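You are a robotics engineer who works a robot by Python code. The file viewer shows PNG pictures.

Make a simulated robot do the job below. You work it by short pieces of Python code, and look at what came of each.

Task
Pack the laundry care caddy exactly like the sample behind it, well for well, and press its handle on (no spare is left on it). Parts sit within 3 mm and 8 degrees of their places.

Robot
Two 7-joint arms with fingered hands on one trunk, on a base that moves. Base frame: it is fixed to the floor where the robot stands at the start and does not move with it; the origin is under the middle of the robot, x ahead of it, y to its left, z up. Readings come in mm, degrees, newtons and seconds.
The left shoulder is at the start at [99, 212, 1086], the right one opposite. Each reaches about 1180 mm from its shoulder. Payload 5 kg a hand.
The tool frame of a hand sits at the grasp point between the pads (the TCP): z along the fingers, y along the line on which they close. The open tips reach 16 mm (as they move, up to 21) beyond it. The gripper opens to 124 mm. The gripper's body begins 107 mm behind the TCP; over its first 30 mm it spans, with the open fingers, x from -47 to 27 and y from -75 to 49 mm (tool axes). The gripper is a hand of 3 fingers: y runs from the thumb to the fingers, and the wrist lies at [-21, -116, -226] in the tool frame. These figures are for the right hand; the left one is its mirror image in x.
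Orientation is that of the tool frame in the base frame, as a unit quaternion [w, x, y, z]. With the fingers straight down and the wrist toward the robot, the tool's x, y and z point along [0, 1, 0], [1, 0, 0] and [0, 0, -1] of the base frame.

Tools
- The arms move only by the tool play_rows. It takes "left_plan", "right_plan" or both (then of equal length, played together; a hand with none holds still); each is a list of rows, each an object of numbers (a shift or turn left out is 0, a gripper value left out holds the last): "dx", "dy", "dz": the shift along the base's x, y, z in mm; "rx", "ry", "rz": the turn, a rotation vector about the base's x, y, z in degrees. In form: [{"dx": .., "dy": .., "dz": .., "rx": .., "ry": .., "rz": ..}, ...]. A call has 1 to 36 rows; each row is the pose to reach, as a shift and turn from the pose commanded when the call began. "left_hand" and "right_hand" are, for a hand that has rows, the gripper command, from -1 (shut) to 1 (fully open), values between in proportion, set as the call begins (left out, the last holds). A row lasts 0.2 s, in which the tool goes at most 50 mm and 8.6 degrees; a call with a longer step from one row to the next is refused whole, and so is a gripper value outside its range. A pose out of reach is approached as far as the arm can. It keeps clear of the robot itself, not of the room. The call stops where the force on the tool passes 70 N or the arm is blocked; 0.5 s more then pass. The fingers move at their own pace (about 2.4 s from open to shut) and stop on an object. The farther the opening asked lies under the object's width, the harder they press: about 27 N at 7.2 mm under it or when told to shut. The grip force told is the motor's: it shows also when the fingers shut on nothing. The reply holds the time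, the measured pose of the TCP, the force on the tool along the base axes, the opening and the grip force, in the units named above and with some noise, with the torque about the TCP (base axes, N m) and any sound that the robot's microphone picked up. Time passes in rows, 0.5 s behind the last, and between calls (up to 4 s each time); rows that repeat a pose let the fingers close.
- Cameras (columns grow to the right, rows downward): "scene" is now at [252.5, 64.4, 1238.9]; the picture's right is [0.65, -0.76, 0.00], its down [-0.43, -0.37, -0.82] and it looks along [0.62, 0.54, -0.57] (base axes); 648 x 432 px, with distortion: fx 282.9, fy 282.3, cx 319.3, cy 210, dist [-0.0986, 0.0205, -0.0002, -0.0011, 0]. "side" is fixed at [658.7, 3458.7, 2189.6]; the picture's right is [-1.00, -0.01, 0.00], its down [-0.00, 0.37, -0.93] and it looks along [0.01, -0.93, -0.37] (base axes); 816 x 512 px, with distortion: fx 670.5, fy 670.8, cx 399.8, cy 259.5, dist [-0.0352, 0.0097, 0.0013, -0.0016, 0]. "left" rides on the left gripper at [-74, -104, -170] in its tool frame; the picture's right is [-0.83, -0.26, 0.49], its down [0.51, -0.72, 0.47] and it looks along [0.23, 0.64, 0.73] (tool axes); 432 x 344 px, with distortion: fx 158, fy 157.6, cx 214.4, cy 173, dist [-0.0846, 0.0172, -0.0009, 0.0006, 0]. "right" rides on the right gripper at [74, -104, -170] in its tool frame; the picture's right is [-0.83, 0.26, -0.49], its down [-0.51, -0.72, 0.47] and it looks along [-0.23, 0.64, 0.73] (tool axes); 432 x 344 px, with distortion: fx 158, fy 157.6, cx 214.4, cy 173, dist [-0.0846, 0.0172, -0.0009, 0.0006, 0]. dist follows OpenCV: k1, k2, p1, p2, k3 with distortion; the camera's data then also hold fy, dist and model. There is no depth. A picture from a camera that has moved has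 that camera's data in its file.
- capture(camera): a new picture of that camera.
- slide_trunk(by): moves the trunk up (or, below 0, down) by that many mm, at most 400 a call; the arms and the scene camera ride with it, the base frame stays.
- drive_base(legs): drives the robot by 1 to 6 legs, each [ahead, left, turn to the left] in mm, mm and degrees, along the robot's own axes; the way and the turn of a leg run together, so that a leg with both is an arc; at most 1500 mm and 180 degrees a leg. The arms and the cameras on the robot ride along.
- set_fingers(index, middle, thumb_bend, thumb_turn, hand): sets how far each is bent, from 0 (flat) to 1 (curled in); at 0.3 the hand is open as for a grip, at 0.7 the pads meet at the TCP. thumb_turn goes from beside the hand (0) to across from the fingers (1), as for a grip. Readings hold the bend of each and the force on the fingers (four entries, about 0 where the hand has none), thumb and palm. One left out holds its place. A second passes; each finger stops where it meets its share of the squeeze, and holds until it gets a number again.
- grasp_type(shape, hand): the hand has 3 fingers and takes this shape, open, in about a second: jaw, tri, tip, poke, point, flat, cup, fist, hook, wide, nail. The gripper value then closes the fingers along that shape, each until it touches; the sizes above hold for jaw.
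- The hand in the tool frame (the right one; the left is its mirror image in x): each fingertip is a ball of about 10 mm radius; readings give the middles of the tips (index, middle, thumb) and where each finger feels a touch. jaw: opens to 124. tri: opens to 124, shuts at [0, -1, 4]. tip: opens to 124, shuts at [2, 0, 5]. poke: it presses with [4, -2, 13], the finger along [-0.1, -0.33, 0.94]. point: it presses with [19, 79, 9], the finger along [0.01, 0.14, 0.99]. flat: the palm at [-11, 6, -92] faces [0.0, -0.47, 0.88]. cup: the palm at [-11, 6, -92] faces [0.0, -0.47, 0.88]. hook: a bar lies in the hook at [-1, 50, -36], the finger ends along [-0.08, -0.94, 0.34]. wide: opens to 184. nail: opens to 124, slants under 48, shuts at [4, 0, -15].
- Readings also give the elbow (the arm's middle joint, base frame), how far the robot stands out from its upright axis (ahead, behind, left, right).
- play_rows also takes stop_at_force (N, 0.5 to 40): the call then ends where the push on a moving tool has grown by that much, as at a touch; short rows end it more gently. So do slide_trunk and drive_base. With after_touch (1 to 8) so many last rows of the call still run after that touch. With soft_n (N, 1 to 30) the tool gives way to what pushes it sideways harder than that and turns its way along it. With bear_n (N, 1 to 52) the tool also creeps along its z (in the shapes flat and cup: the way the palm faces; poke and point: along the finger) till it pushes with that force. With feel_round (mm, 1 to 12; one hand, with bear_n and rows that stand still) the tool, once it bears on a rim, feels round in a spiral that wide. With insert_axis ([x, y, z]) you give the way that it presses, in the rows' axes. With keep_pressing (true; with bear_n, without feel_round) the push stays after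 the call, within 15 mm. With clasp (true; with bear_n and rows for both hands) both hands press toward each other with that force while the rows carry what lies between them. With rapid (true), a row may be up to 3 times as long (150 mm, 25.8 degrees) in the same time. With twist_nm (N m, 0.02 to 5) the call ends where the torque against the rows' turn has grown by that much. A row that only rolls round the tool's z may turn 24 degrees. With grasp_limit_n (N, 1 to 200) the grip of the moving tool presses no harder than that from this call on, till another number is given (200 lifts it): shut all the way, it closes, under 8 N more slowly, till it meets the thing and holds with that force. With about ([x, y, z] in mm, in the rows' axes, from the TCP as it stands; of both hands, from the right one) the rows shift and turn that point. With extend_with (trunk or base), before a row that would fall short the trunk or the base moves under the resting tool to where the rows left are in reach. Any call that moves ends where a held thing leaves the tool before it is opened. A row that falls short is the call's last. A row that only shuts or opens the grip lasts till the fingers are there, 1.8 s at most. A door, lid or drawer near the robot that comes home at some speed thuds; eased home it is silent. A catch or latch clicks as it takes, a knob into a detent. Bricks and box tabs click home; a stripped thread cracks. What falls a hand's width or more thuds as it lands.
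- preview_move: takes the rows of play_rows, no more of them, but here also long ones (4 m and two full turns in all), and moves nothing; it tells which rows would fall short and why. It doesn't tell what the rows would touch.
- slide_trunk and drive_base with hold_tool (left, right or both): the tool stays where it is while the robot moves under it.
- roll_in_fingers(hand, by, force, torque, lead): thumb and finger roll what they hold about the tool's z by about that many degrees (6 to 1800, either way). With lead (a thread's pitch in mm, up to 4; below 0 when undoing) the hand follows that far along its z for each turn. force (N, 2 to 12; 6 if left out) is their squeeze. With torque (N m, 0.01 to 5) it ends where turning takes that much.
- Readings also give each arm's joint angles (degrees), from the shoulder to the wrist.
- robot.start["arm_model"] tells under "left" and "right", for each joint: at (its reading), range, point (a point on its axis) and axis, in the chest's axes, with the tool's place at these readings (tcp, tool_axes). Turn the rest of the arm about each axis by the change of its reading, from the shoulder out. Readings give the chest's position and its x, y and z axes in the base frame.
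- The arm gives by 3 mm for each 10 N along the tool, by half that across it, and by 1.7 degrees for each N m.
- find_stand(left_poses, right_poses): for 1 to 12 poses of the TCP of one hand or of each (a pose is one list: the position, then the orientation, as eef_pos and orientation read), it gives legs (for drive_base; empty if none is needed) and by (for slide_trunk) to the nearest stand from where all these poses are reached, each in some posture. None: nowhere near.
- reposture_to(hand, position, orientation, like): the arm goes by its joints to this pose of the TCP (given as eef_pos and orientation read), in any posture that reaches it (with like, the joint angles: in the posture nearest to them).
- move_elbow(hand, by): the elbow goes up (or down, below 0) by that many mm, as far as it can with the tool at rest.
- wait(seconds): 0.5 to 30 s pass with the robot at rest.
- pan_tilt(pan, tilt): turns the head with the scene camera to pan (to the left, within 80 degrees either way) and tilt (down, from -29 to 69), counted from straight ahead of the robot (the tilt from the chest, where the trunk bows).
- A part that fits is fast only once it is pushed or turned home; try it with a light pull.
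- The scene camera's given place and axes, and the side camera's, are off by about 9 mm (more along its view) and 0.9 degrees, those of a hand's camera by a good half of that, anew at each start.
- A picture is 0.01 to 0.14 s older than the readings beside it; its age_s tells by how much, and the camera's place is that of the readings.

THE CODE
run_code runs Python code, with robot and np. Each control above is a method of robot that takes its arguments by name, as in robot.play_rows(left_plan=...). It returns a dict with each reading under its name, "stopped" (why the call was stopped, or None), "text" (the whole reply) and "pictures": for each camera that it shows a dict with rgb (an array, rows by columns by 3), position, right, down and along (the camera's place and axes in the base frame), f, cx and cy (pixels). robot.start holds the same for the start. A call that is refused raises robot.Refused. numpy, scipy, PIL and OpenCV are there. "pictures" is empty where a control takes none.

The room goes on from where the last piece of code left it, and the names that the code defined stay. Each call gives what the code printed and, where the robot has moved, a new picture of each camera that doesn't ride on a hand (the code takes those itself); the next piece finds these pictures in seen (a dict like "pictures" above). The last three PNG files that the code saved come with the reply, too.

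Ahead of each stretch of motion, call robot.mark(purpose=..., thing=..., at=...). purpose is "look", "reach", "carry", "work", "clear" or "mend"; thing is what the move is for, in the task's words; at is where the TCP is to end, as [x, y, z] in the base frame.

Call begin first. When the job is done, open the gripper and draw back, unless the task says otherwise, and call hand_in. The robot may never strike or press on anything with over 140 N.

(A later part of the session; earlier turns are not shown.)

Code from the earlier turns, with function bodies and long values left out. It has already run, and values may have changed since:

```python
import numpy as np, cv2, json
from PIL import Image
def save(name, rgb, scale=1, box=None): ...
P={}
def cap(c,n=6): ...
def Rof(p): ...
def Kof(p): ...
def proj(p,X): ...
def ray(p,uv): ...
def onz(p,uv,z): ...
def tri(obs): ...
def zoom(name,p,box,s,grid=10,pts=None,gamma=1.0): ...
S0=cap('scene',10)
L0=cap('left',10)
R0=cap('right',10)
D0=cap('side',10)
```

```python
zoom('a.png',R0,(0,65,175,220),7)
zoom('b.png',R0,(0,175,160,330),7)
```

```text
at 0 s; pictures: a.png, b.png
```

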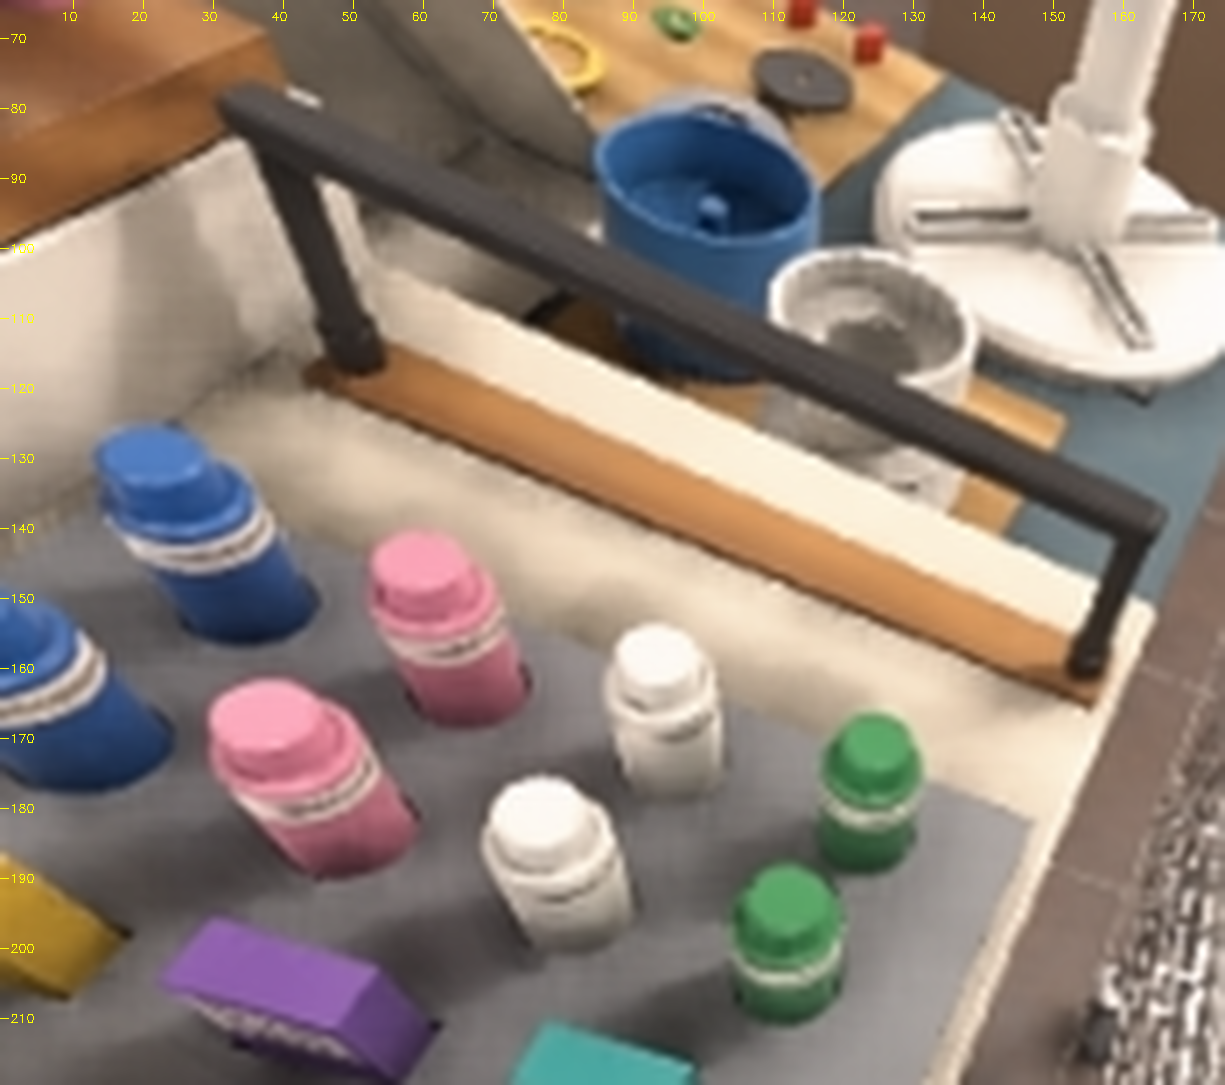

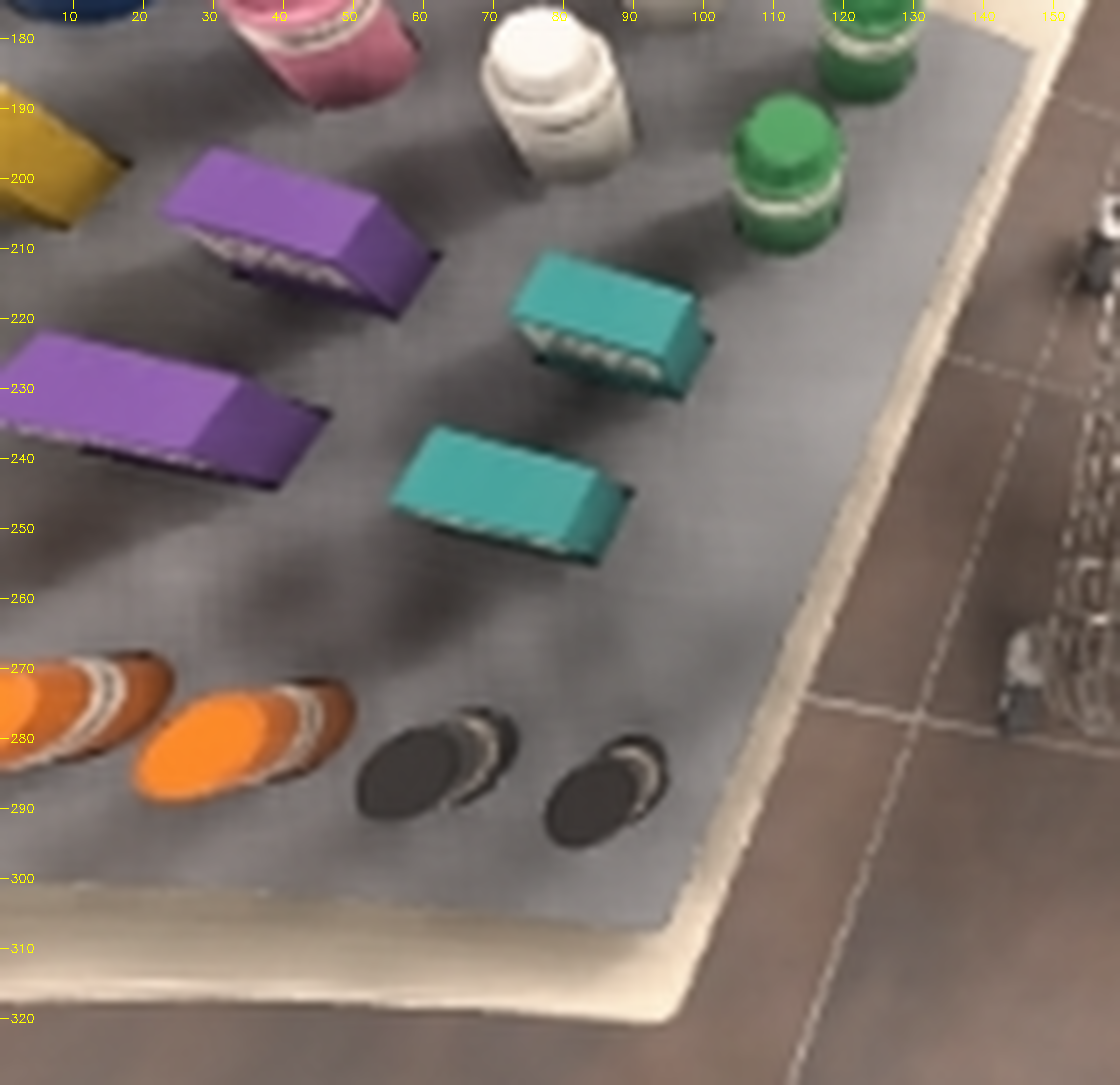

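```python
from scipy.optimize import least_squares
from scipy.spatial.transform import Rotation as Rot
def Z(box,s,d): return {k:np.array([box[0]+(v[0]+.5)/s-.5,box[1]+(v[1]+.5)/s-.5]) for k,v in d.items()}
oS={};oL={};oR={};oD={}
oS.update(Z((270,140),7,dict(r1=(146,528),r2=(239,566),r3=(336,608),o1=(439,648),o2=(547,692),o3=(661,738),k1=(779,790),k2=(906,842),
 yF=(376,482),yB=(452,422),pF=(585,562),pB=(653,493),tF=(815,649),tB=(873,572),
 bluF=(477,298),bluB=(553,240),pinF=(641,352),pinB=(711,285),whiF=(817,408),whiB=(876,337),greF=(1009,467),greB=(1061,392),
 TFL=(43,673),TFR=(912,1078),TBR=(1184,568),hR=(1273,253),hL=(583,78),hRb=(1211,474))))
oL.update(Z((250,50),7,dict(r1=(505,992),r2=(605,922),r3=(709,849),o1=(812,773),o2=(915,698),o3=(1022,622),k1=(1131,544),k2=(1240,462),
 yF=(495,780),yB=(390,700),pF=(689,631),pB=(570,565),tF=(888,485),tB=(750,428),
 bluF=(228,625),bluB=(136,557),pinF=(373,514),pinB=(267,454),whiF=(520,403),whiB=(398,350),greF=(663,295),greB=(533,249),TFL=(510,1172),TBL=(45,700),hR=(402,92),hRb=(415,272))))
oR.update(Z((0,65),7,dict(bluB=(153,455),pinB=(420,562),whiB=(656,655),greB=(873,742),pinF=(268,716),whiF=(541,812),greF=(787,898),TBR=(1035,822),hR=(1137,513),hL=(262,120),hRb=(1086,664))))
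oR.update(Z((0,175),7,dict(pB=(272,203),tB=(604,304),tF=(494,484),o3=(200,746),k1=(409,773),k2=(592,803),TFR=(668,927))))
oS.update(Z((180,155),9,dict(B1=(513,167),B2=(604,199),B3=(700,236),B4=(800,273),B5=(906,311),B6=(1018,353),X1=(412,237),X2=(518,280),X3=(631,324),X4=(751,373),X5=(880,425),
 S1=(261,292),S2=(337,325),S3=(419,360),S4=(504,398),S5=(594,437),S6=(688,478),S7=(789,522),CFL=(111,298),CFR=(835,622),CBR=(1186,367),CBL=(480,112),PL=(324,160),PR=(984,420))))
oL.update(Z((185,160),10,dict(B6=(722,260),B5=(593,354),B4=(468,443),B3=(346,530),X5=(808,426),X4=(648,539),X3=(493,646),S7=(973,560),S6=(842,650),S5=(712,738),S4=(586,820),CBR=(795,110),CFR=(1205,568),CFL=(150,1235),PR=(923,316))))
def adj(p,d):
    # d: shift in camera axes (mm), turn in camera axes (deg)
    q=dict(p); R=Rof(p); q['position']=p['position']+R.T@d[:3]
    R2=Rot.from_rotvec(np.radians(d[3:6])).as_matrix()@R
    q['right'],q['down'],q['along']=R2
    return q
views=[(S0,oS),(L0,oL),(R0,oR)]
names=[k for k in set(oS)|set(oL)|set(oR) if sum(k in o for _,o in views)>=2]; names.sort()
X0=np.array([tri([(p,o[k]) for p,o in views if k in o])[0] for k in names])
grp=[['r1','r2','r3','o1','o2','o3','k1','k2'],['yF','yB','pF','pB','tF','tB'],[n for n in names if n[:3] in('blu','pin','whi','gre')],[n for n in names if n[0] in 'BXSC'],['TFL','TFR','TBR']]
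def res(x):
    r=[];X=dict(zip(names,x[18:].reshape(-1,3)))
    for i,(p,o) in enumerate(views):
        d=x[6*i:6*i+6]; q=adj(p,d); ks=[k for k in names if k in o]
        r.append(((proj(q,[X[k] for k in ks])-np.array([o[k] for k in ks]))/0.3).ravel())
        s=1 if i==0 else .55
        r.append(d/np.array([5,5,7,.5,.5,.5])/s)
    for g in grp:
        z=np.array([X[k][2] for k in g]); r.append((z-z.mean())/.3)
    return np.concatenate(r)
sol=least_squares(res,np.r_[np.zeros(18),X0.ravel()])
print(np.round(sol.x[:18].reshape(3,6),2),sol.cost)
X=dict(zip(names,sol.x[18:].reshape(-1,3)))
for k,x0 in zip(names,X0): print(k,np.round(X[k],1),np.round(x0,1))
Sa=adj(S0,sol.x[:6]);La=adj(L0,sol.x[6:12]);Ra=adj(R0,sol.x[12:18])
for k in ['B1','B2','X1','X2','S1','S2','S3','CBL']: print(k,np.round(onz(Sa,oS[k],X['B6'][2])[0],1))
print('PL',onz(Sa,oS['PL'],X['PR'][2]))
```

```text
[[-2.13 -1.44 -1.35 -0.44  0.87  1.14]
 [-0.93 -1.    1.63  0.15  0.14  0.25]
 [ 0.14  1.7   0.17  0.24  0.06 -0.69]] 62.03604682847409
B3 [643.1 644.8 869.3] [655.7 646.6 855.4]
B4 [649.1 604.4 869.3] [661.1 604.8 855.5]
B5 [655.1 564.2 869.3] [666.3 562.9 856. ]
B6 [661.2 523.5 869.3] [671.6 520.7 856.2]
CBR [690.  486.7 869.1] [703.3 483.6 852.1]
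CFL [502.  745.5 869.2] [509.  743.5 865.1]
CFR [543.8 465.6 869.3] [548.2 461.6 861.3]
PR [615.7 488.3 883.6] [623.4 484.5 872.5]
S4 [549.4 610.3 869.3] [556.3 609.  861. ]
S5 [554.5 575.8 869.3] [561.1 574.  860.6]
S6 [559.6 541.1 869.3] [565.7 538.5 860.6]
S7 [564.9 506.5 869.2] [570.8 503.2 860. ]
TBR [815.8 203.5 860.9] [826.6 198.5 845.2]
TFL [529.1 437.3 860.8] [532.5 432.9 853.5]
TFR [570.7 167.2 860.8] [571.5 162.  853.2]
X3 [596.6 617.  869.3] [605.7 616.6 858.6]
X4 [603.5 570.7 869.2] [612.2 569.3 857.9]
X5 [610.5 524.2 869.2] [618.6 521.4 857.8]
bluB [755.8 422.9 926.2] [758.4 417.5 921.5]
bluF [704.7 415.5 926.3] [715.4 408.7 914. ]
greB [781.4 246.  926.4] [784.4 239.6 920.8]
greF [731.2 238.2 926.4] [733.4 232.1 920.8]
hL [851.  482.1 940.2] [839.5 460.8 947.5]
hR [888.9 223.2 943.3] [894.5 215.8 935.9]
hRb [889.5 221.9 853.6] [896.  214.5 844.1]
k1 [588.1 224.5 907.9] [588.2 219.1 903. ]
k2 [593.5 192.5 907.6] [593.6 186.5 902. ]
o1 [573.9 321.6 907.9] [576.3 314.3 900.6]
o2 [578.7 289.1 907.9] [580.5 281.4 901. ]
o3 [583.1 257.  908.1] [583.4 251.8 904.2]
pB [668.7 319.6 911. ] [670.1 314.2 906.2]
pF [627.3 313.6 911. ] [631.2 305.3 902.5]
pinB [764.5 363.7 926.3] [767.2 358.1 921.5]
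pinF [713.5 355.8 926.2] [715.7 350.4 921.6]
r1 [559.7 419.4 907.9] [563.8 414.  899.8]
r2 [564.5 387.2 907.8] [568.3 381.1 899.5]
r3 [568.8 354.3 907.7] [572.1 347.5 899.6]
tB [678.8 250.6 911. ] [680.3 244.9 905.4]
tF [637.2 244.7 911.1] [637.9 239.2 906.3]
whiB [773.2 305.1 926.3] [776.1 299.3 921.2]
whiF [722.2 296.7 926.3] [724.2 290.9 921.6]
yB [658.4 388.4 910.9] [666.  381.3 899.5]
yF [616.5 382.9 911.1] [621.8 376.  901.9]
B1 [630.8 726.8 869.3]
B2 [637.6 686.8 869.3]
X1 [582.9 710.2 869.3]
X2 [589.7 663.4 869.3]
S1 [533.7 714.3 869.3]
S2 [538.9 680.2 869.3]
S3 [544.4 645.6 869.3]
CBL [646.5 769.3 869.3]
PL [[578.95040091 749.6179041  883.64112094]]
at 0 s; pictures: none, as the robot has not moved
```

```python
zoom('a.png',L0,(160,95,270,200),10,gamma=.8)
zoom('b.png',S0,(130,0,300,150),7,gamma=.8)
zoom('c.png',D0,(365,155,485,270),9,gamma=.7)
```

```text
at 0 s; pictures: a.png, b.png, c.png
```

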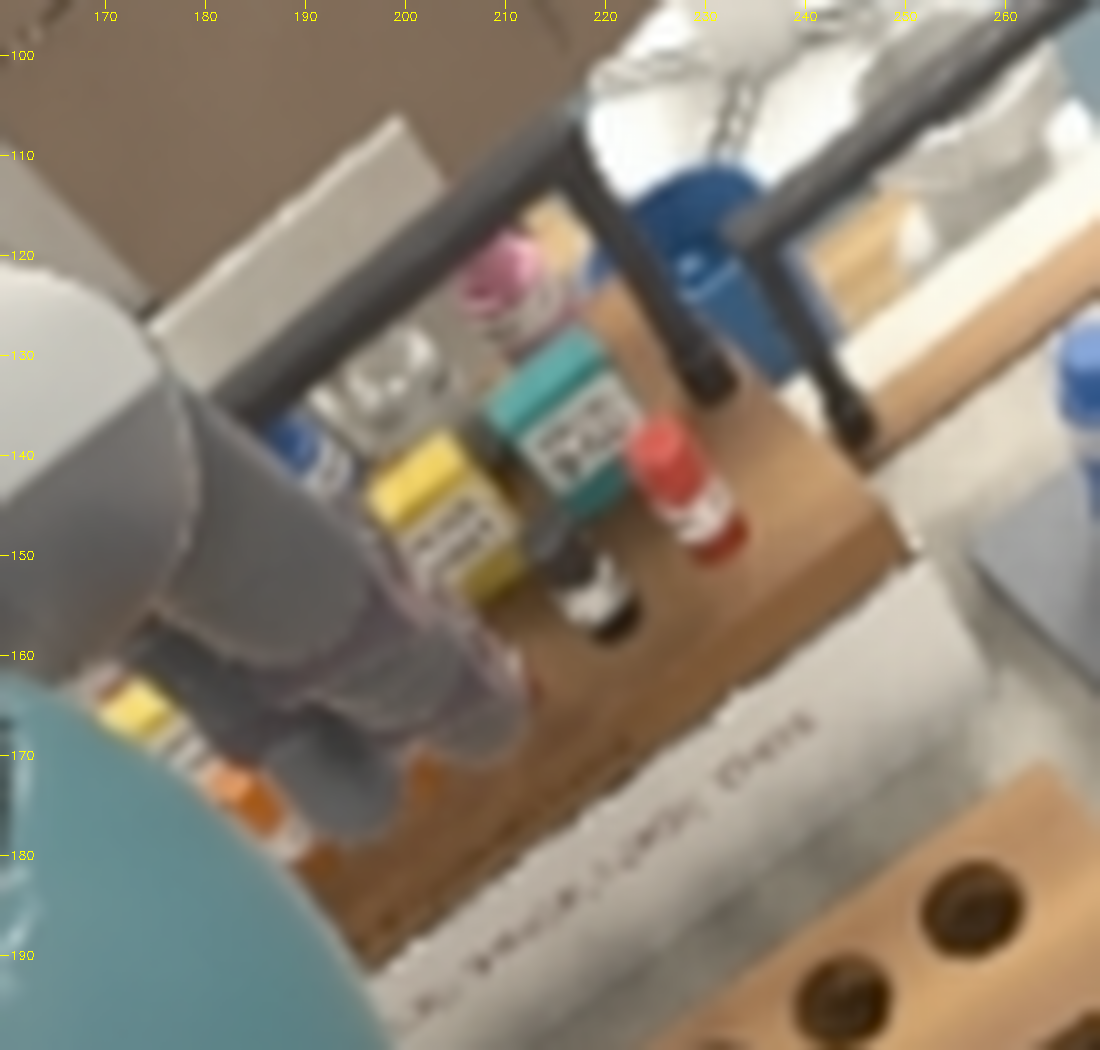

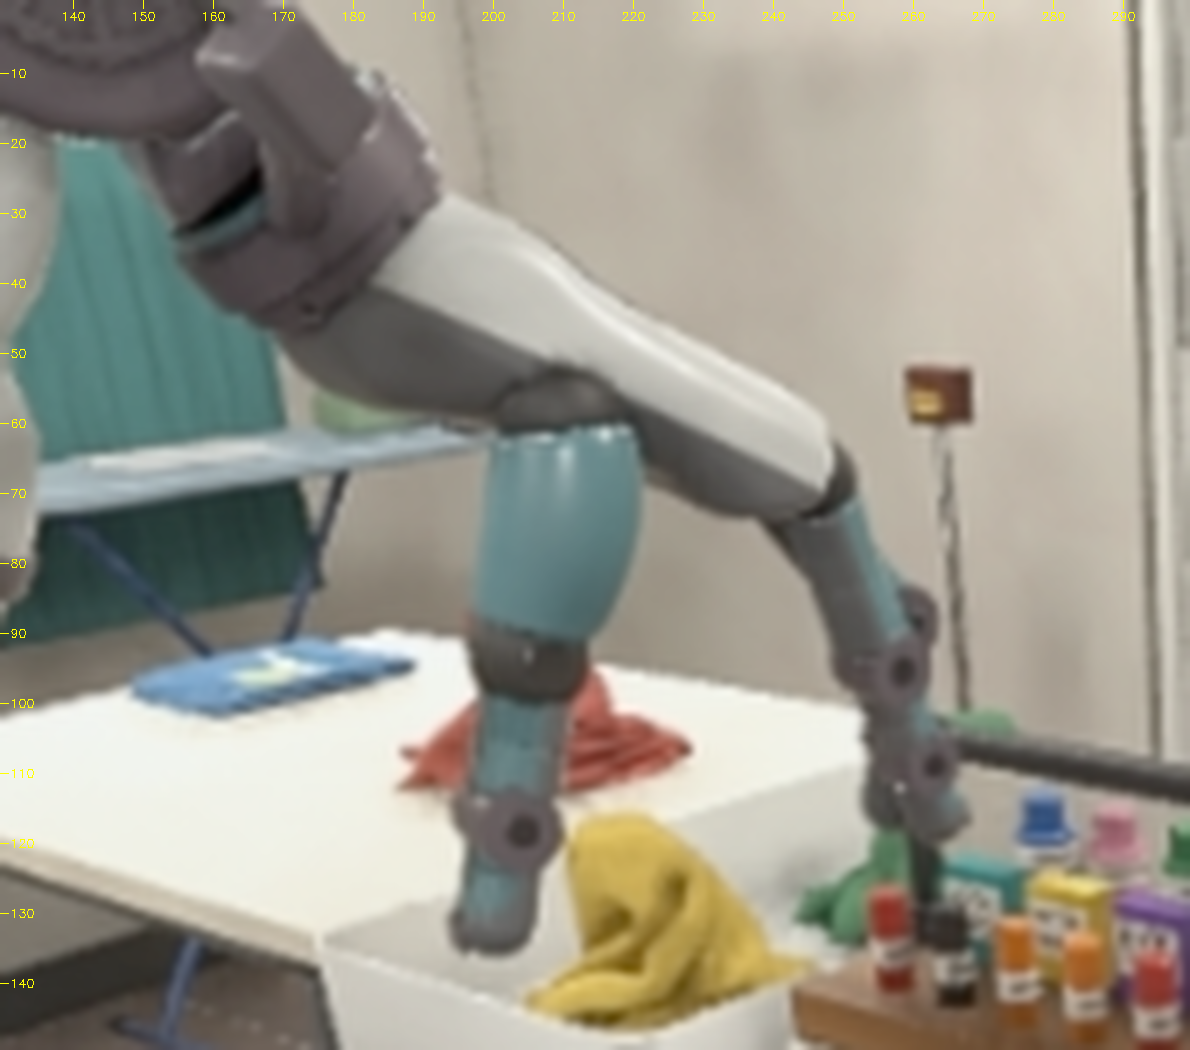

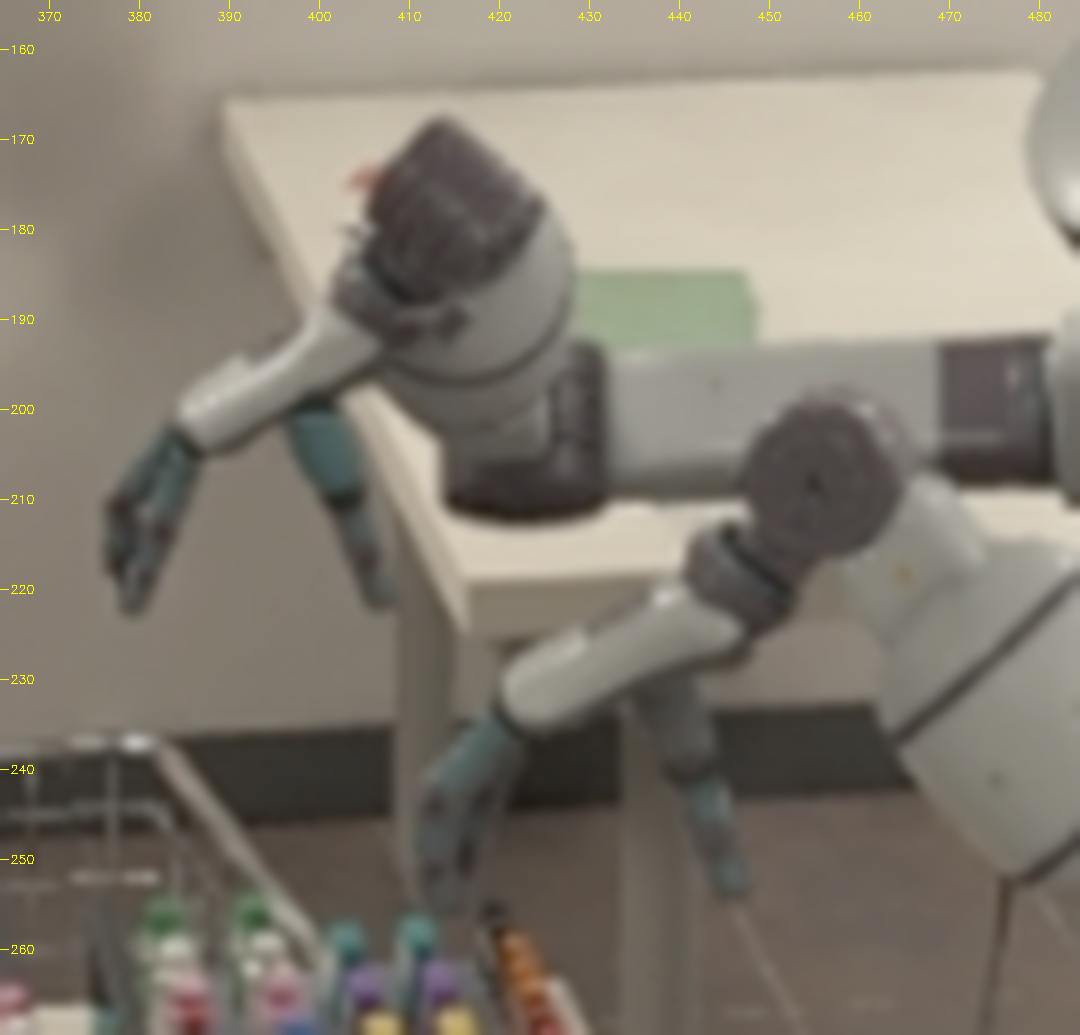

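```python
oS.update(Z((235,95),10,dict(sr=(819,472),sk=(705,455),st=(882,402),sy=(742,368),sw=(885,280),sFR=(878,712),sFRb=(876,772),sHb=(996,578),sH=(1008,232),sBR=(1162,510),sFL=(80,465),sTab=(876,1008))))
oL.update(Z((160,95),10,dict(sr=(662,440),sk=(560,535),st=(548,378),sy=(415,480),sw=(385,360),sFR=(884,503),sFRb=(915,555),sHb=(712,385),sH=(560,130),hL=(757,235),hLb=(850,425))))
for k in ['sr','sk','st','sy','sw','sFR','sFRb','sHb','sH']:
    x,e=tri([(Sa,oS[k]),(La,oL[k])]); print(k,np.round(x,1),e)
print(tri([(Sa,oS['hL']),(La,oL['hL']),(Ra,oR['hL'])]))
yaw=np.radians(8.5); U=np.array([np.cos(yaw),np.sin(yaw),0]); V=np.array([-np.sin(yaw),np.cos(yaw),0]); UP=np.array([0,0,1.])
for k in names: print(k,np.round([X[k]@U,X[k]@V,X[k][2]],1),end='; ')
def q2R(q): return Rot.from_quat([q[1],q[2],q[3],q[0]])
def R2q(R): q=R.as_quat(); return [q[3],q[0],q[1],q[2]]
RD=Rot.from_matrix(np.array([[0,1,0],[1,0,0],[0,0,-1.]]).T)
def ori(yawd,pitch=0,roll=0):
    # pitch>0: fingers point back toward the robot (wrist forward); about base y after yaw
    return Rot.from_euler('z',yawd,degrees=True)*Rot.from_euler('y',pitch,degrees=True)*Rot.from_euler('x',roll,degrees=True)*RD
def row(p,R,p0,R0):
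    d=np.array(p)-p0; rv=np.degrees((R*R0.inv()).as_rotvec())
    return dict(dx=float(d[0]),dy=float(d[1]),dz=float(d[2]),rx=float(rv[0]),ry=float(rv[1]),rz=float(rv[2]))
st=robot.start
CMD={'left':(np.array(st['left_eef_pos']),q2R(st['left_orientation'])),'right':(np.array(st['right_eef_pos']),q2R(st['right_orientation']))}
pts=[(665,405,1000),(705,415,915),(705,415,1000),(631,727,1000),(631,727,905),(731,238,1000),(731,238,915),(593,192,980),(593,192,895),(534,714,980),(534,714,890),(870,350,1050),(870,350,940)]
r=robot.preview_move(left_plan=[row(p,ori(8.5),*CMD['left']) for p in pts],right_plan=[row((600,-230,1060),ori(0),*CMD['right']) for p in pts])
print(r['text'])
```

```text
sr [753.1 527.4 980.4] [array([-0.1,  0.1]), array([-0.1, -0.2])]
sk [745.9 560.5 978.6] [array([-0.1,  0.1]), array([-0. , -0.1])]
st [797.7 546.  982.3] [array([-0.2,  0.3]), array([-0.1, -0.3])]
sy [790.1 589.8 983.8] [array([-0.1,  0.1]), array([-0. , -0.1])]
sw [836.6 583.  995.1] [array([-1.1,  1.6]), array([-0.6, -1.8])]
sFR [737.3 490.2 933.4] [array([ 0.6, -0.6]), array([0.2, 0.8])]
sFRb [734.  489.5 916.5] [array([ 0.1, -0.1]), array([0. , 0.1])]
sHb [807.4 511.9 940.1] [array([ 0.1, -0.1]), array([0. , 0.1])]
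sH [ 803.6  509.3 1035.1] [array([ 0. , -0.1]), array([0. , 0.1])]
(array([848.50673412, 478.92590111, 943.14672538]), [array([ 0.4, -0.5]), array([0.1, 0.5]), array([-0.1,  0.1])])
B3 [731.4 542.7 869.3]; B4 [731.3 501.9 869.3]; B5 [731.3 461.2 869.3]; B6 [731.3 420.  869.3]; CBR [754.3 379.4 869.1]; CFL [606.7 663.1 869.2]; CFR [606.6 380.1 869.3]; PR [681.1 391.9 883.6]; S4 [633.6 522.4 869.3]; S5 [633.5 487.5 869.3]; S6 [633.5 452.4 869.3]; S7 [633.6 417.4 869.2]; TBR [837.   80.7 860.9]; TFL [588.  354.3 860.8]; TFR [589.1  81.  860.8]; X3 [681.3 522.  869.3]; X4 [681.2 475.2 869.2]; X5 [681.2 428.2 869.2]; bluB [810.  306.6 926.2]; bluF [758.4 306.8 926.3]; greB [809.1 127.8 926.4]; greF [758.4 127.6 926.4]; hL [912.9 351.1 940.2]; hR [912.1  89.3 943.3]; hRb [912.5  88.  853.6]; k1 [614.8 135.1 907.9]; k2 [615.4 102.7 907.6]; o1 [615.1 233.2 907.9]; o2 [615.  200.4 907.9]; o3 [614.7 168.  908.1]; pB [708.5 217.2 911. ]; pF [666.8 217.4 911. ]; pinB [809.9 246.7 926.3]; pinF [758.3 246.4 926.2]; r1 [615.6 332.  907.9]; r2 [615.5 299.5 907.8]; r3 [615.  266.3 907.7]; tB [708.4 147.5 911. ]; tF [666.4 147.8 911.1]; whiB [809.8 187.5 926.3]; whiF [758.1 186.6 926.3]; yB [708.6 286.8 910.9]; yF [666.4 287.5 911.1]; every row is in reach
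left fingertips at the last pose, as now bent (base frame): [[941.0, 352.0, 936.0], [937.0, 377.0, 935.0], [798.0, 340.0, 938.0]]
right fingertips at the last pose, as now bent (base frame): [[670.0, -221.0, 1056.0], [671.0, -246.0, 1055.0], [527.0, -230.0, 1058.0]]
at 0 s; pictures: scene, side
```

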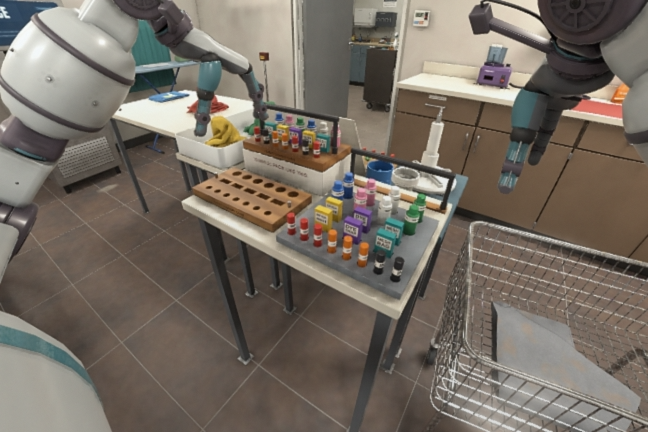

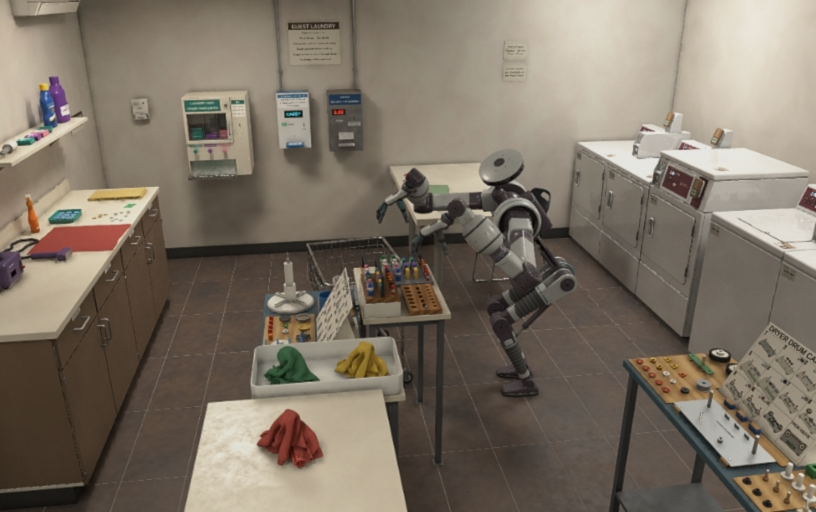

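```python
from scipy.spatial.transform import Slerp
def uvz(u,v,z): return u*U+v*V+z*UP
def touv(p): p=np.array(p); return np.array([p@U,p@V,p[2]])
def dense(W,rad):
    W=[np.array(w,float) for w in W]
    if np.isscalar(rad): rad=[rad]*(len(W)-2)
    pts=[W[0]]
    for i in range(1,len(W)-1):
        a=W[i-1]-W[i];b=W[i+1]-W[i];la=np.linalg.norm(a);lb=np.linalg.norm(b)
        r=rad[i-1]; ra,rb=(r,r) if np.isscalar(r) else r
        ra=min(ra,la*(1 if i==1 else .5)); rb=min(rb,lb*(1 if i==len(W)-2 else .5))
        p0=W[i]+a/max(la,1e-9)*ra; p2=W[i]+b/max(lb,1e-9)*rb
        for t in np.linspace(0,1,25): pts.append((1-t)**2*p0+2*t*(1-t)*W[i]+t*t*p2)
    pts.append(W[-1]); pts=np.array(pts)
    s=np.r_[0,np.cumsum(np.linalg.norm(np.diff(pts,axis=0),axis=1))]
    return pts,s
def profile(L,vmax=44,a0=10,a1=8,n=None):
    # arc lengths per row: speeds rise by a0 and fall by a1 per row
    if n is None:
        n=1
        while sum(min(vmax,a0*(i+.7),a1*(n-i-.4)) for i in range(n))<L: n+=1
    v=np.array([min(vmax,a0*(i+.7),a1*(n-i-.4)) for i in range(n)])
    return np.cumsum(v)/v.sum()
def path(hand,W,R1=None,rad=40,vmax=44,a0=10,a1=8,n=None,turn=(0,1)):
    p0,R0=CMD[hand]; R1=R0 if R1 is None else R1
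    pts,s=dense([p0]+list(W),rad); f=profile(s[-1],vmax,a0,a1,n)
    sl=Slerp([0,1],Rot.concatenate([R0,R1])); out=[]
    for x in f:
        p=np.array([np.interp(x*s[-1],s,pts[:,k]) for k in range(3)])
        t=np.clip((x-turn[0])/(turn[1]-turn[0]),0,1)
        out.append((p,sl(t)))
    return out
def gv(mm): return float(np.clip(mm/62-1,-1,1))
LOG=[]
def show(r,h='left'):
    print('t',r['t'],'stop',r['stopped'],'uvz',np.round(touv(r[h+'_eef_pos']),1),'cmd',np.round(touv(CMD[h][0]),1),'F',r[h+'_force'],'T',r[h+'_torque'],'open',r[h+'_opening'],'grip',r[h+'_gripper_force'])
    print('  tips',r[h+'_fingertips'],'ff',r[h+'_finger forces'],'rot err',np.round(np.degrees((q2R(r[h+'_orientation'])*CMD[h][1].inv()).as_rotvec()),2))
    ex=[l for l in r['text'].split('\n') if not any(l.startswith(k) for k in ('t:','left_','right_','trunk travel','robot x','stands out','chest','head pan'))]
    if ex: print('  ',ex)
def play(left=None,right=None,quiet=False,**kw):
    a={}
    if left: a['left_plan']=[row(p,R,*CMD['left']) for p,R in left]
    if right: a['right_plan']=[row(p,R,*CMD['right']) for p,R in right]
    r=robot.play_rows(**a,**kw); LOG.append(r)
    for h,pl in (('left',left),('right',right)):
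        if pl:
            if r['stopped'] or any(k in kw for k in ('bear_n','soft_n','feel_round')):
                CMD[h]=(np.array(r[h+'_eef_pos']),pl[-1][1])
            else: CMD[h]=(np.array(pl[-1][0]),pl[-1][1])
    if not quiet: show(r,'left' if left else 'right')
    return r
tgt=uvz(750,306.8,975)
pl=path('left',[uvz(735,330,1050),tgt],ori(8.5),rad=70)
pr=path('right',[np.array([660,-150,1060.])],n=len(pl))
print(len(pl))
robot.mark(purpose='reach',thing='blue bottle',at=[float(x) for x in tgt])
r=play(pl,pr,left_hand=gv(36))
print(r['text'])
S1=cap('scene',8);L1=cap('left',8);D1=cap('side',8)
save('a.png',L1['rgb'],3)
zoom('b.png',S1,(230,40,420,240),6,gamma=.8)
zoom('c.png',D1,(360,190,450,290),11,gamma=.7)
```

```text
11
t 2.7 stop None uvz [752.  308.7 974.8] cmd [750.  306.8 975. ] F [1.1, 0.0, -0.1] T [-0.05, 0.01, 0.02] open 37.2 grip 0.0
  tips [[-8.2, 26.5, 5.4], [14.7, 28.7, 5.2], [0.5, -29.3, 3.1]] ff [0.0, 0.0, 0.0, 0.0, 0.0, 0.0] rot err [-0.31 -0.19 -0.22]
   ["left joints allow a turn about the tool's z of: [210.0, -140.0]", "right joints allow a turn about the tool's z of: [110.0, -230.0]"]
t: 2.7
left_eef_pos: [698.1, 416.5, 974.8]
left_orientation: [0.003, 0.654, 0.756, -0.001]
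left_force: [1.1, 0.0, -0.1]
left_torque: [-0.05, 0.01, 0.02]
left_opening: 37.2
left_gripper_force: 0.0
left_shape: jaw
left_bend: [0.59, 0.59, 0.58, 1.0]
left_finger forces: [0.0, 0.0, 0.0, 0.0, 0.0, 0.0]
left_fingertips: [[-8.2, 26.5, 5.4], [14.7, 28.7, 5.2], [0.5, -29.3, 3.1]]
left_joint angles: [14.7, 112.7, 23.8, 118.0, 79.2, -55.9, 55.3]
left_elbow: [202.3, 645.5, 1258.9]
right_eef_pos: [659.6, -149.9, 1058.7]
right_orientation: [0.0, 0.707, 0.707, 0.0]
right_force: [-0.2, -0.1, -0.2]
right_torque: [0.0, -0.03, 0.0]
right_opening: 123.4
right_gripper_force: 0.1
right_shape: jaw
right_bend: [0.3, 0.3, 0.3, 0.97]
right_finger forces: [0.0, 0.0, 0.0, 0.0, 0.1, 0.0]
right_fingertips: [[9.0, 70.9, 3.9], [-15.6, 72.2, 5.2], [0.5, -72.5, 2.2]]
right_joint angles: [128.4, 50.9, -64.3, 125.1, 71.2, -99.9, 67.7]
right_elbow: [423.5, -562.2, 1113.7]
left joints allow a turn about the tool's z of: [210.0, -140.0]
right joints allow a turn about the tool's z of: [110.0, -230.0]
trunk travel left (down, up): [-275.0, 288.0]
robot x, y, heading: [0.5, -1.7, 0.2]
stands out: [771.0, 297.0, 742.0, 650.0]
chest position: [83.2, -0.8, 1098.3]
chest axes: [[0.8072, -0.0001, -0.5903], [0.0, 1.0, -0.0001], [0.5903, 0.0001, 0.8072]]
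head pan, tilt: [40.8, 35.0]
at 3 s; pictures: scene, side, a.png, b.png, c.png
```

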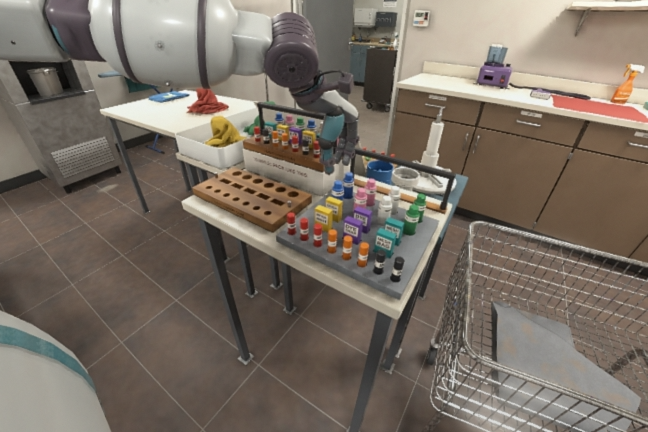

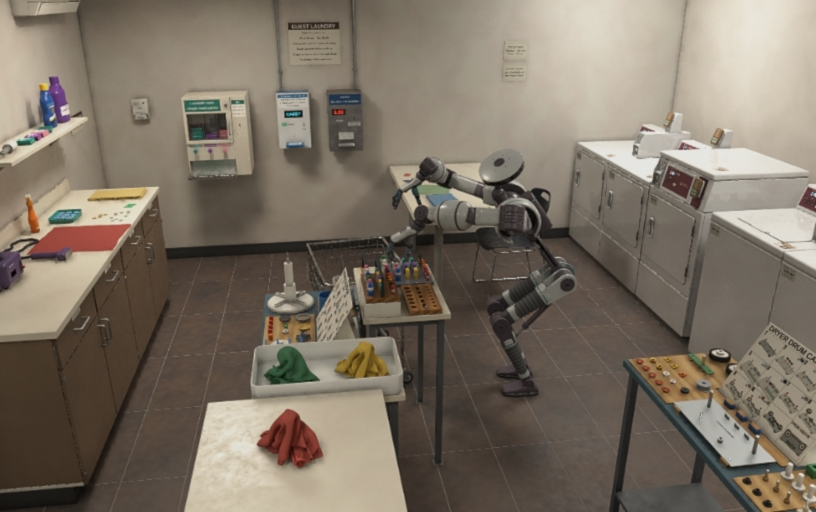

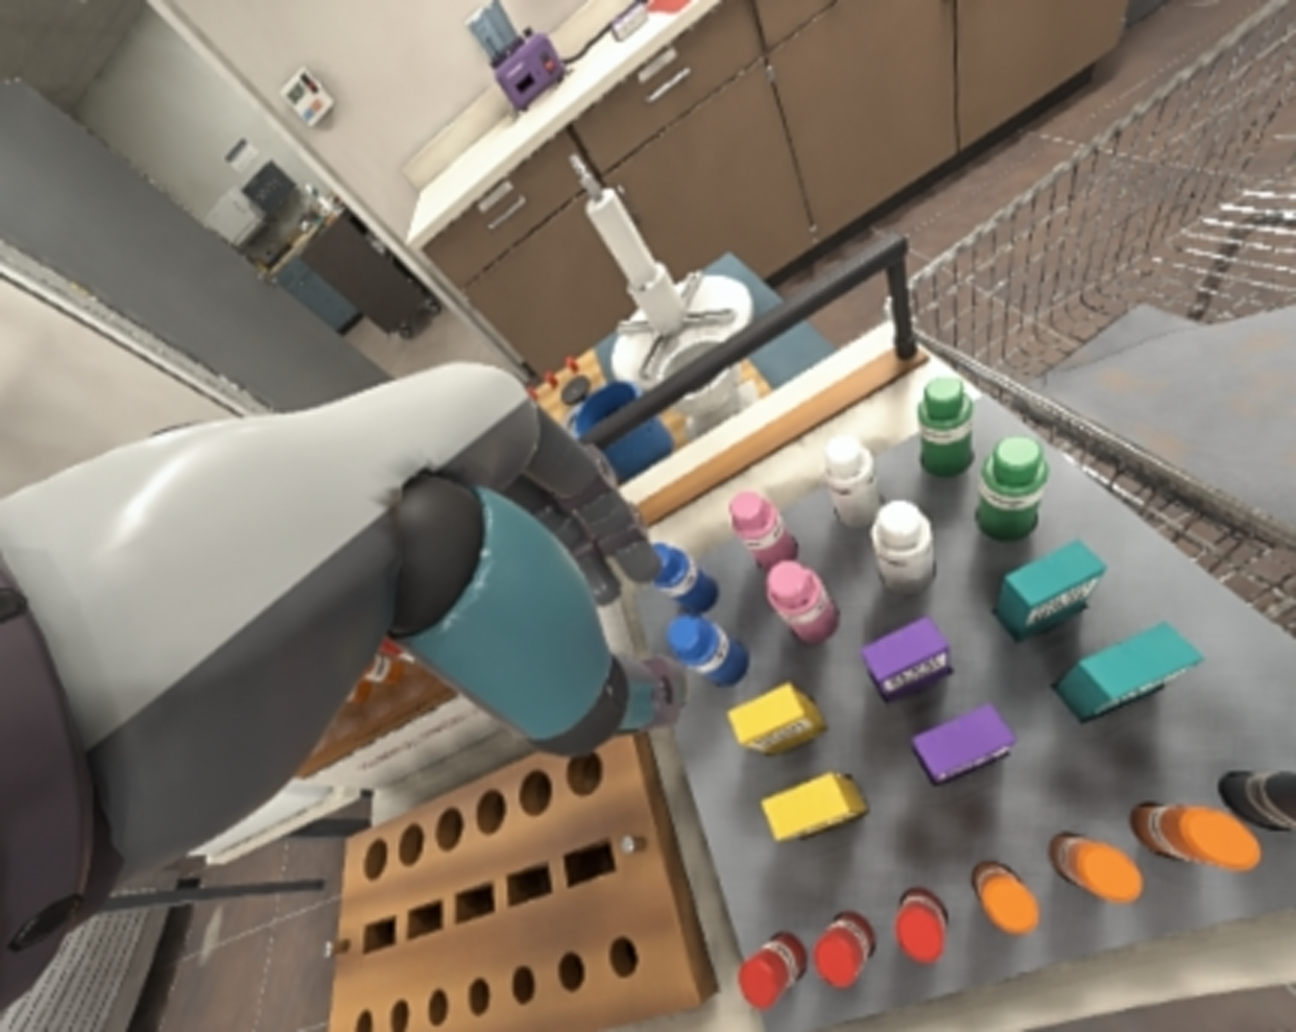

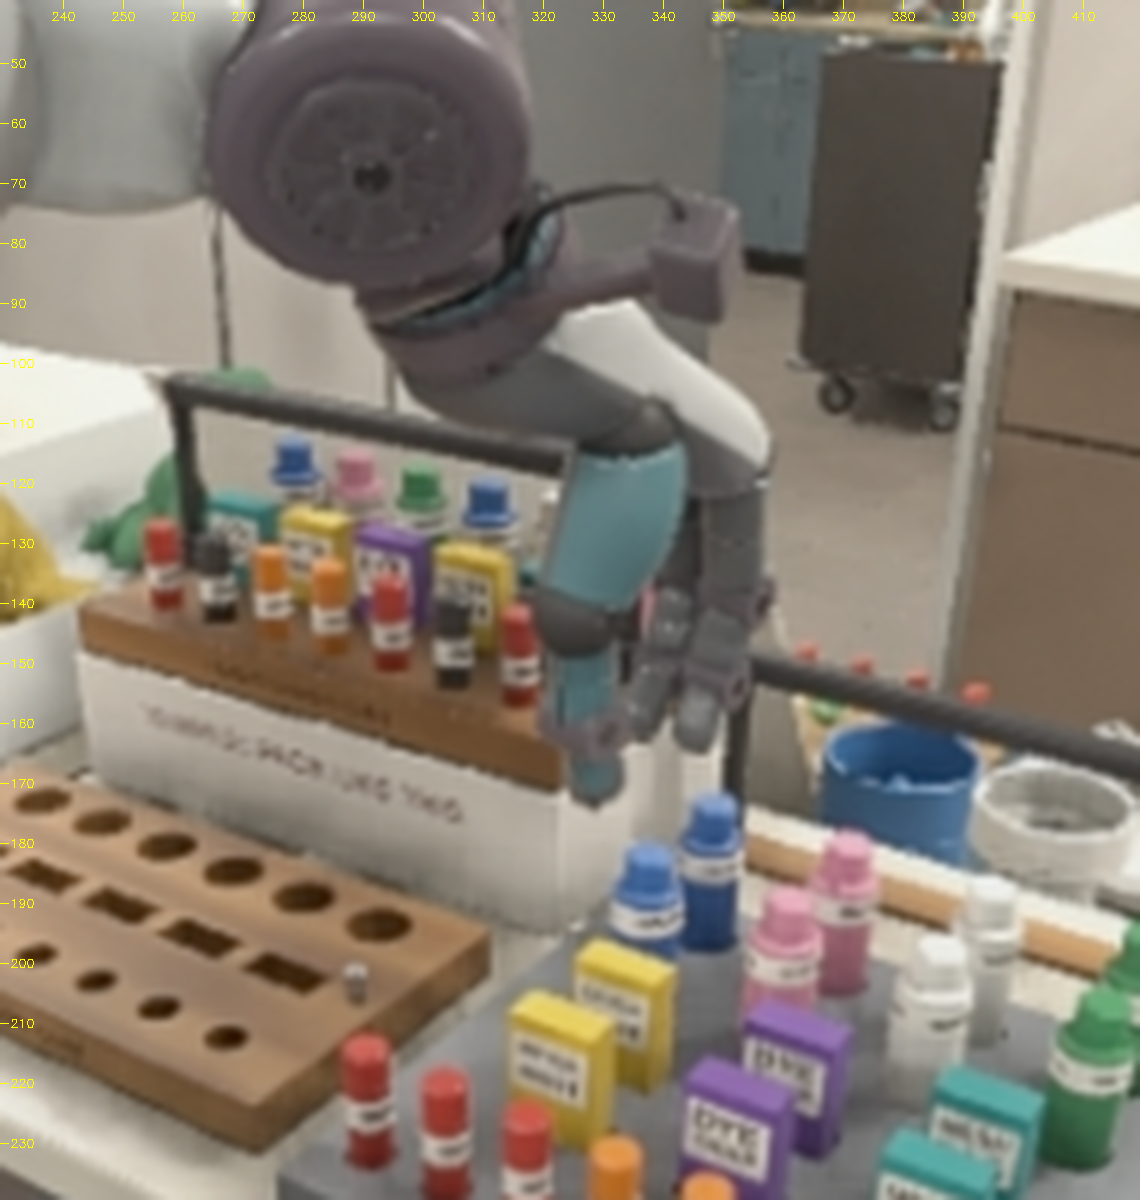

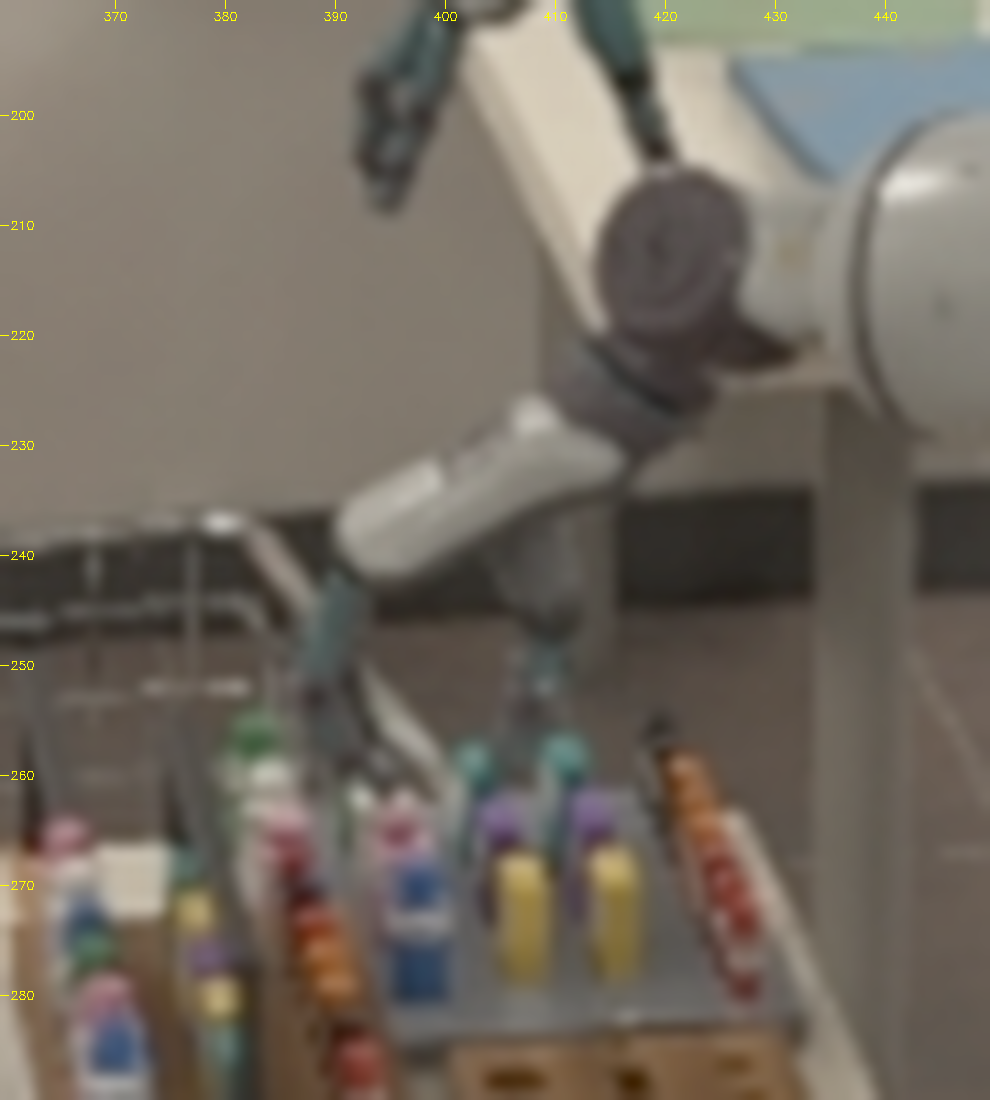

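```python
for i in range(6):
    r=robot.capture(camera='left'); p=r['pictures']['left']
    R=q2R(r['left_orientation'])
    print(r['t'],r['left_eef_pos'],r['left_orientation'],p['position'],np.round(R.inv().apply(p['position']-np.array(r['left_eef_pos'])),1),np.round(R.inv().apply(p['along']),4),np.round(R.inv().apply(p['right']),4))
for p in (L0,L1):
    r=p['reading'];R=q2R(r['left_orientation']); print(r['left_eef_pos'],np.round(R.inv().apply(p['position']-np.array(r['left_eef_pos'])),1))
print(CMD['left'][0])
zoom('a.png',S1,(310,105,370,185),14,gamma=.7)
zoom('b.png',L1,(160,125,260,255),9,gamma=.7)
zoom('c.png',D1,(380,225,420,270),22,gamma=.6,grid=5)
```

```text
Traceback (most recent call last):
  File "code9", line 4, in <module>
    R=q2R(r['left_orientation'])
          ~^^^^^^^^^^^^^^^^^^^^
KeyError: 'left_orientation'
at 3 s; pictures: none, as the robot has not moved
```

```python
print(r.keys(), r['text'])
for i in range(4):
    r=robot.capture(camera='left'); p=r['pictures']['left']
    print(p['position'],p['along'],p['right'],p['age_s'])
for p,r in ((L0,st),(L1,LOG[-1])):
    R=q2R(r['left_orientation']); print(r['left_eef_pos'],np.round(R.inv().apply(p['position']-np.array(r['left_eef_pos'])),1),np.round(R.inv().apply(p['along']),4),np.round(R.inv().apply(p['right']),4))
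R=q2R(st['right_orientation']);p=R0; print(np.round(R.inv().apply(p['position']-np.array(st['right_eef_pos'])),1),np.round(R.inv().apply(p['along']),4),np.round(R.inv().apply(p['right']),4))
print(CMD['left'][0], LOG[-1]['pictures'].keys())
zoom('a.png',S1,(310,105,370,185),14,gamma=.7)
zoom('b.png',L1,(160,125,260,255),9,gamma=.7)
zoom('c.png',D1,(380,225,420,270),22,gamma=.6,grid=5)
```

```text
dict_keys(['stopped', 'text', 'taken', 'pictures']) taken
[ 605.5  329.6 1144.3] [ 0.6019  0.3196 -0.7318] [-0.1386 -0.8607 -0.4899] 0.09
[ 605.5  329.6 1144.3] [ 0.6019  0.3196 -0.7318] [-0.1386 -0.8607 -0.4899] 0.09
[ 605.5  329.6 1144.3] [ 0.6019  0.3196 -0.7318] [-0.1386 -0.8607 -0.4899] 0.09
[ 605.5  329.6 1144.3] [ 0.6019  0.3196 -0.7318] [-0.1386 -0.8607 -0.4899] 0.09
[556.1, 574.1, 1065.7] [ -71.8 -104.1 -169.1] [0.2306 0.6413 0.7318] [-0.8312 -0.2612  0.4908]
[698.1, 416.5, 974.8] [ -73.7 -103.7 -169.3] [0.2339 0.6399 0.732 ] [-0.8289 -0.2622  0.4941]
[  73.  -104.3 -170.4] [-0.2326  0.6399  0.7324] [-0.8302  0.2617 -0.4922]
[696.41397019 414.28712523 975.        ] dict_keys([])
at 3 s; pictures: a.png, b.png, c.png
```

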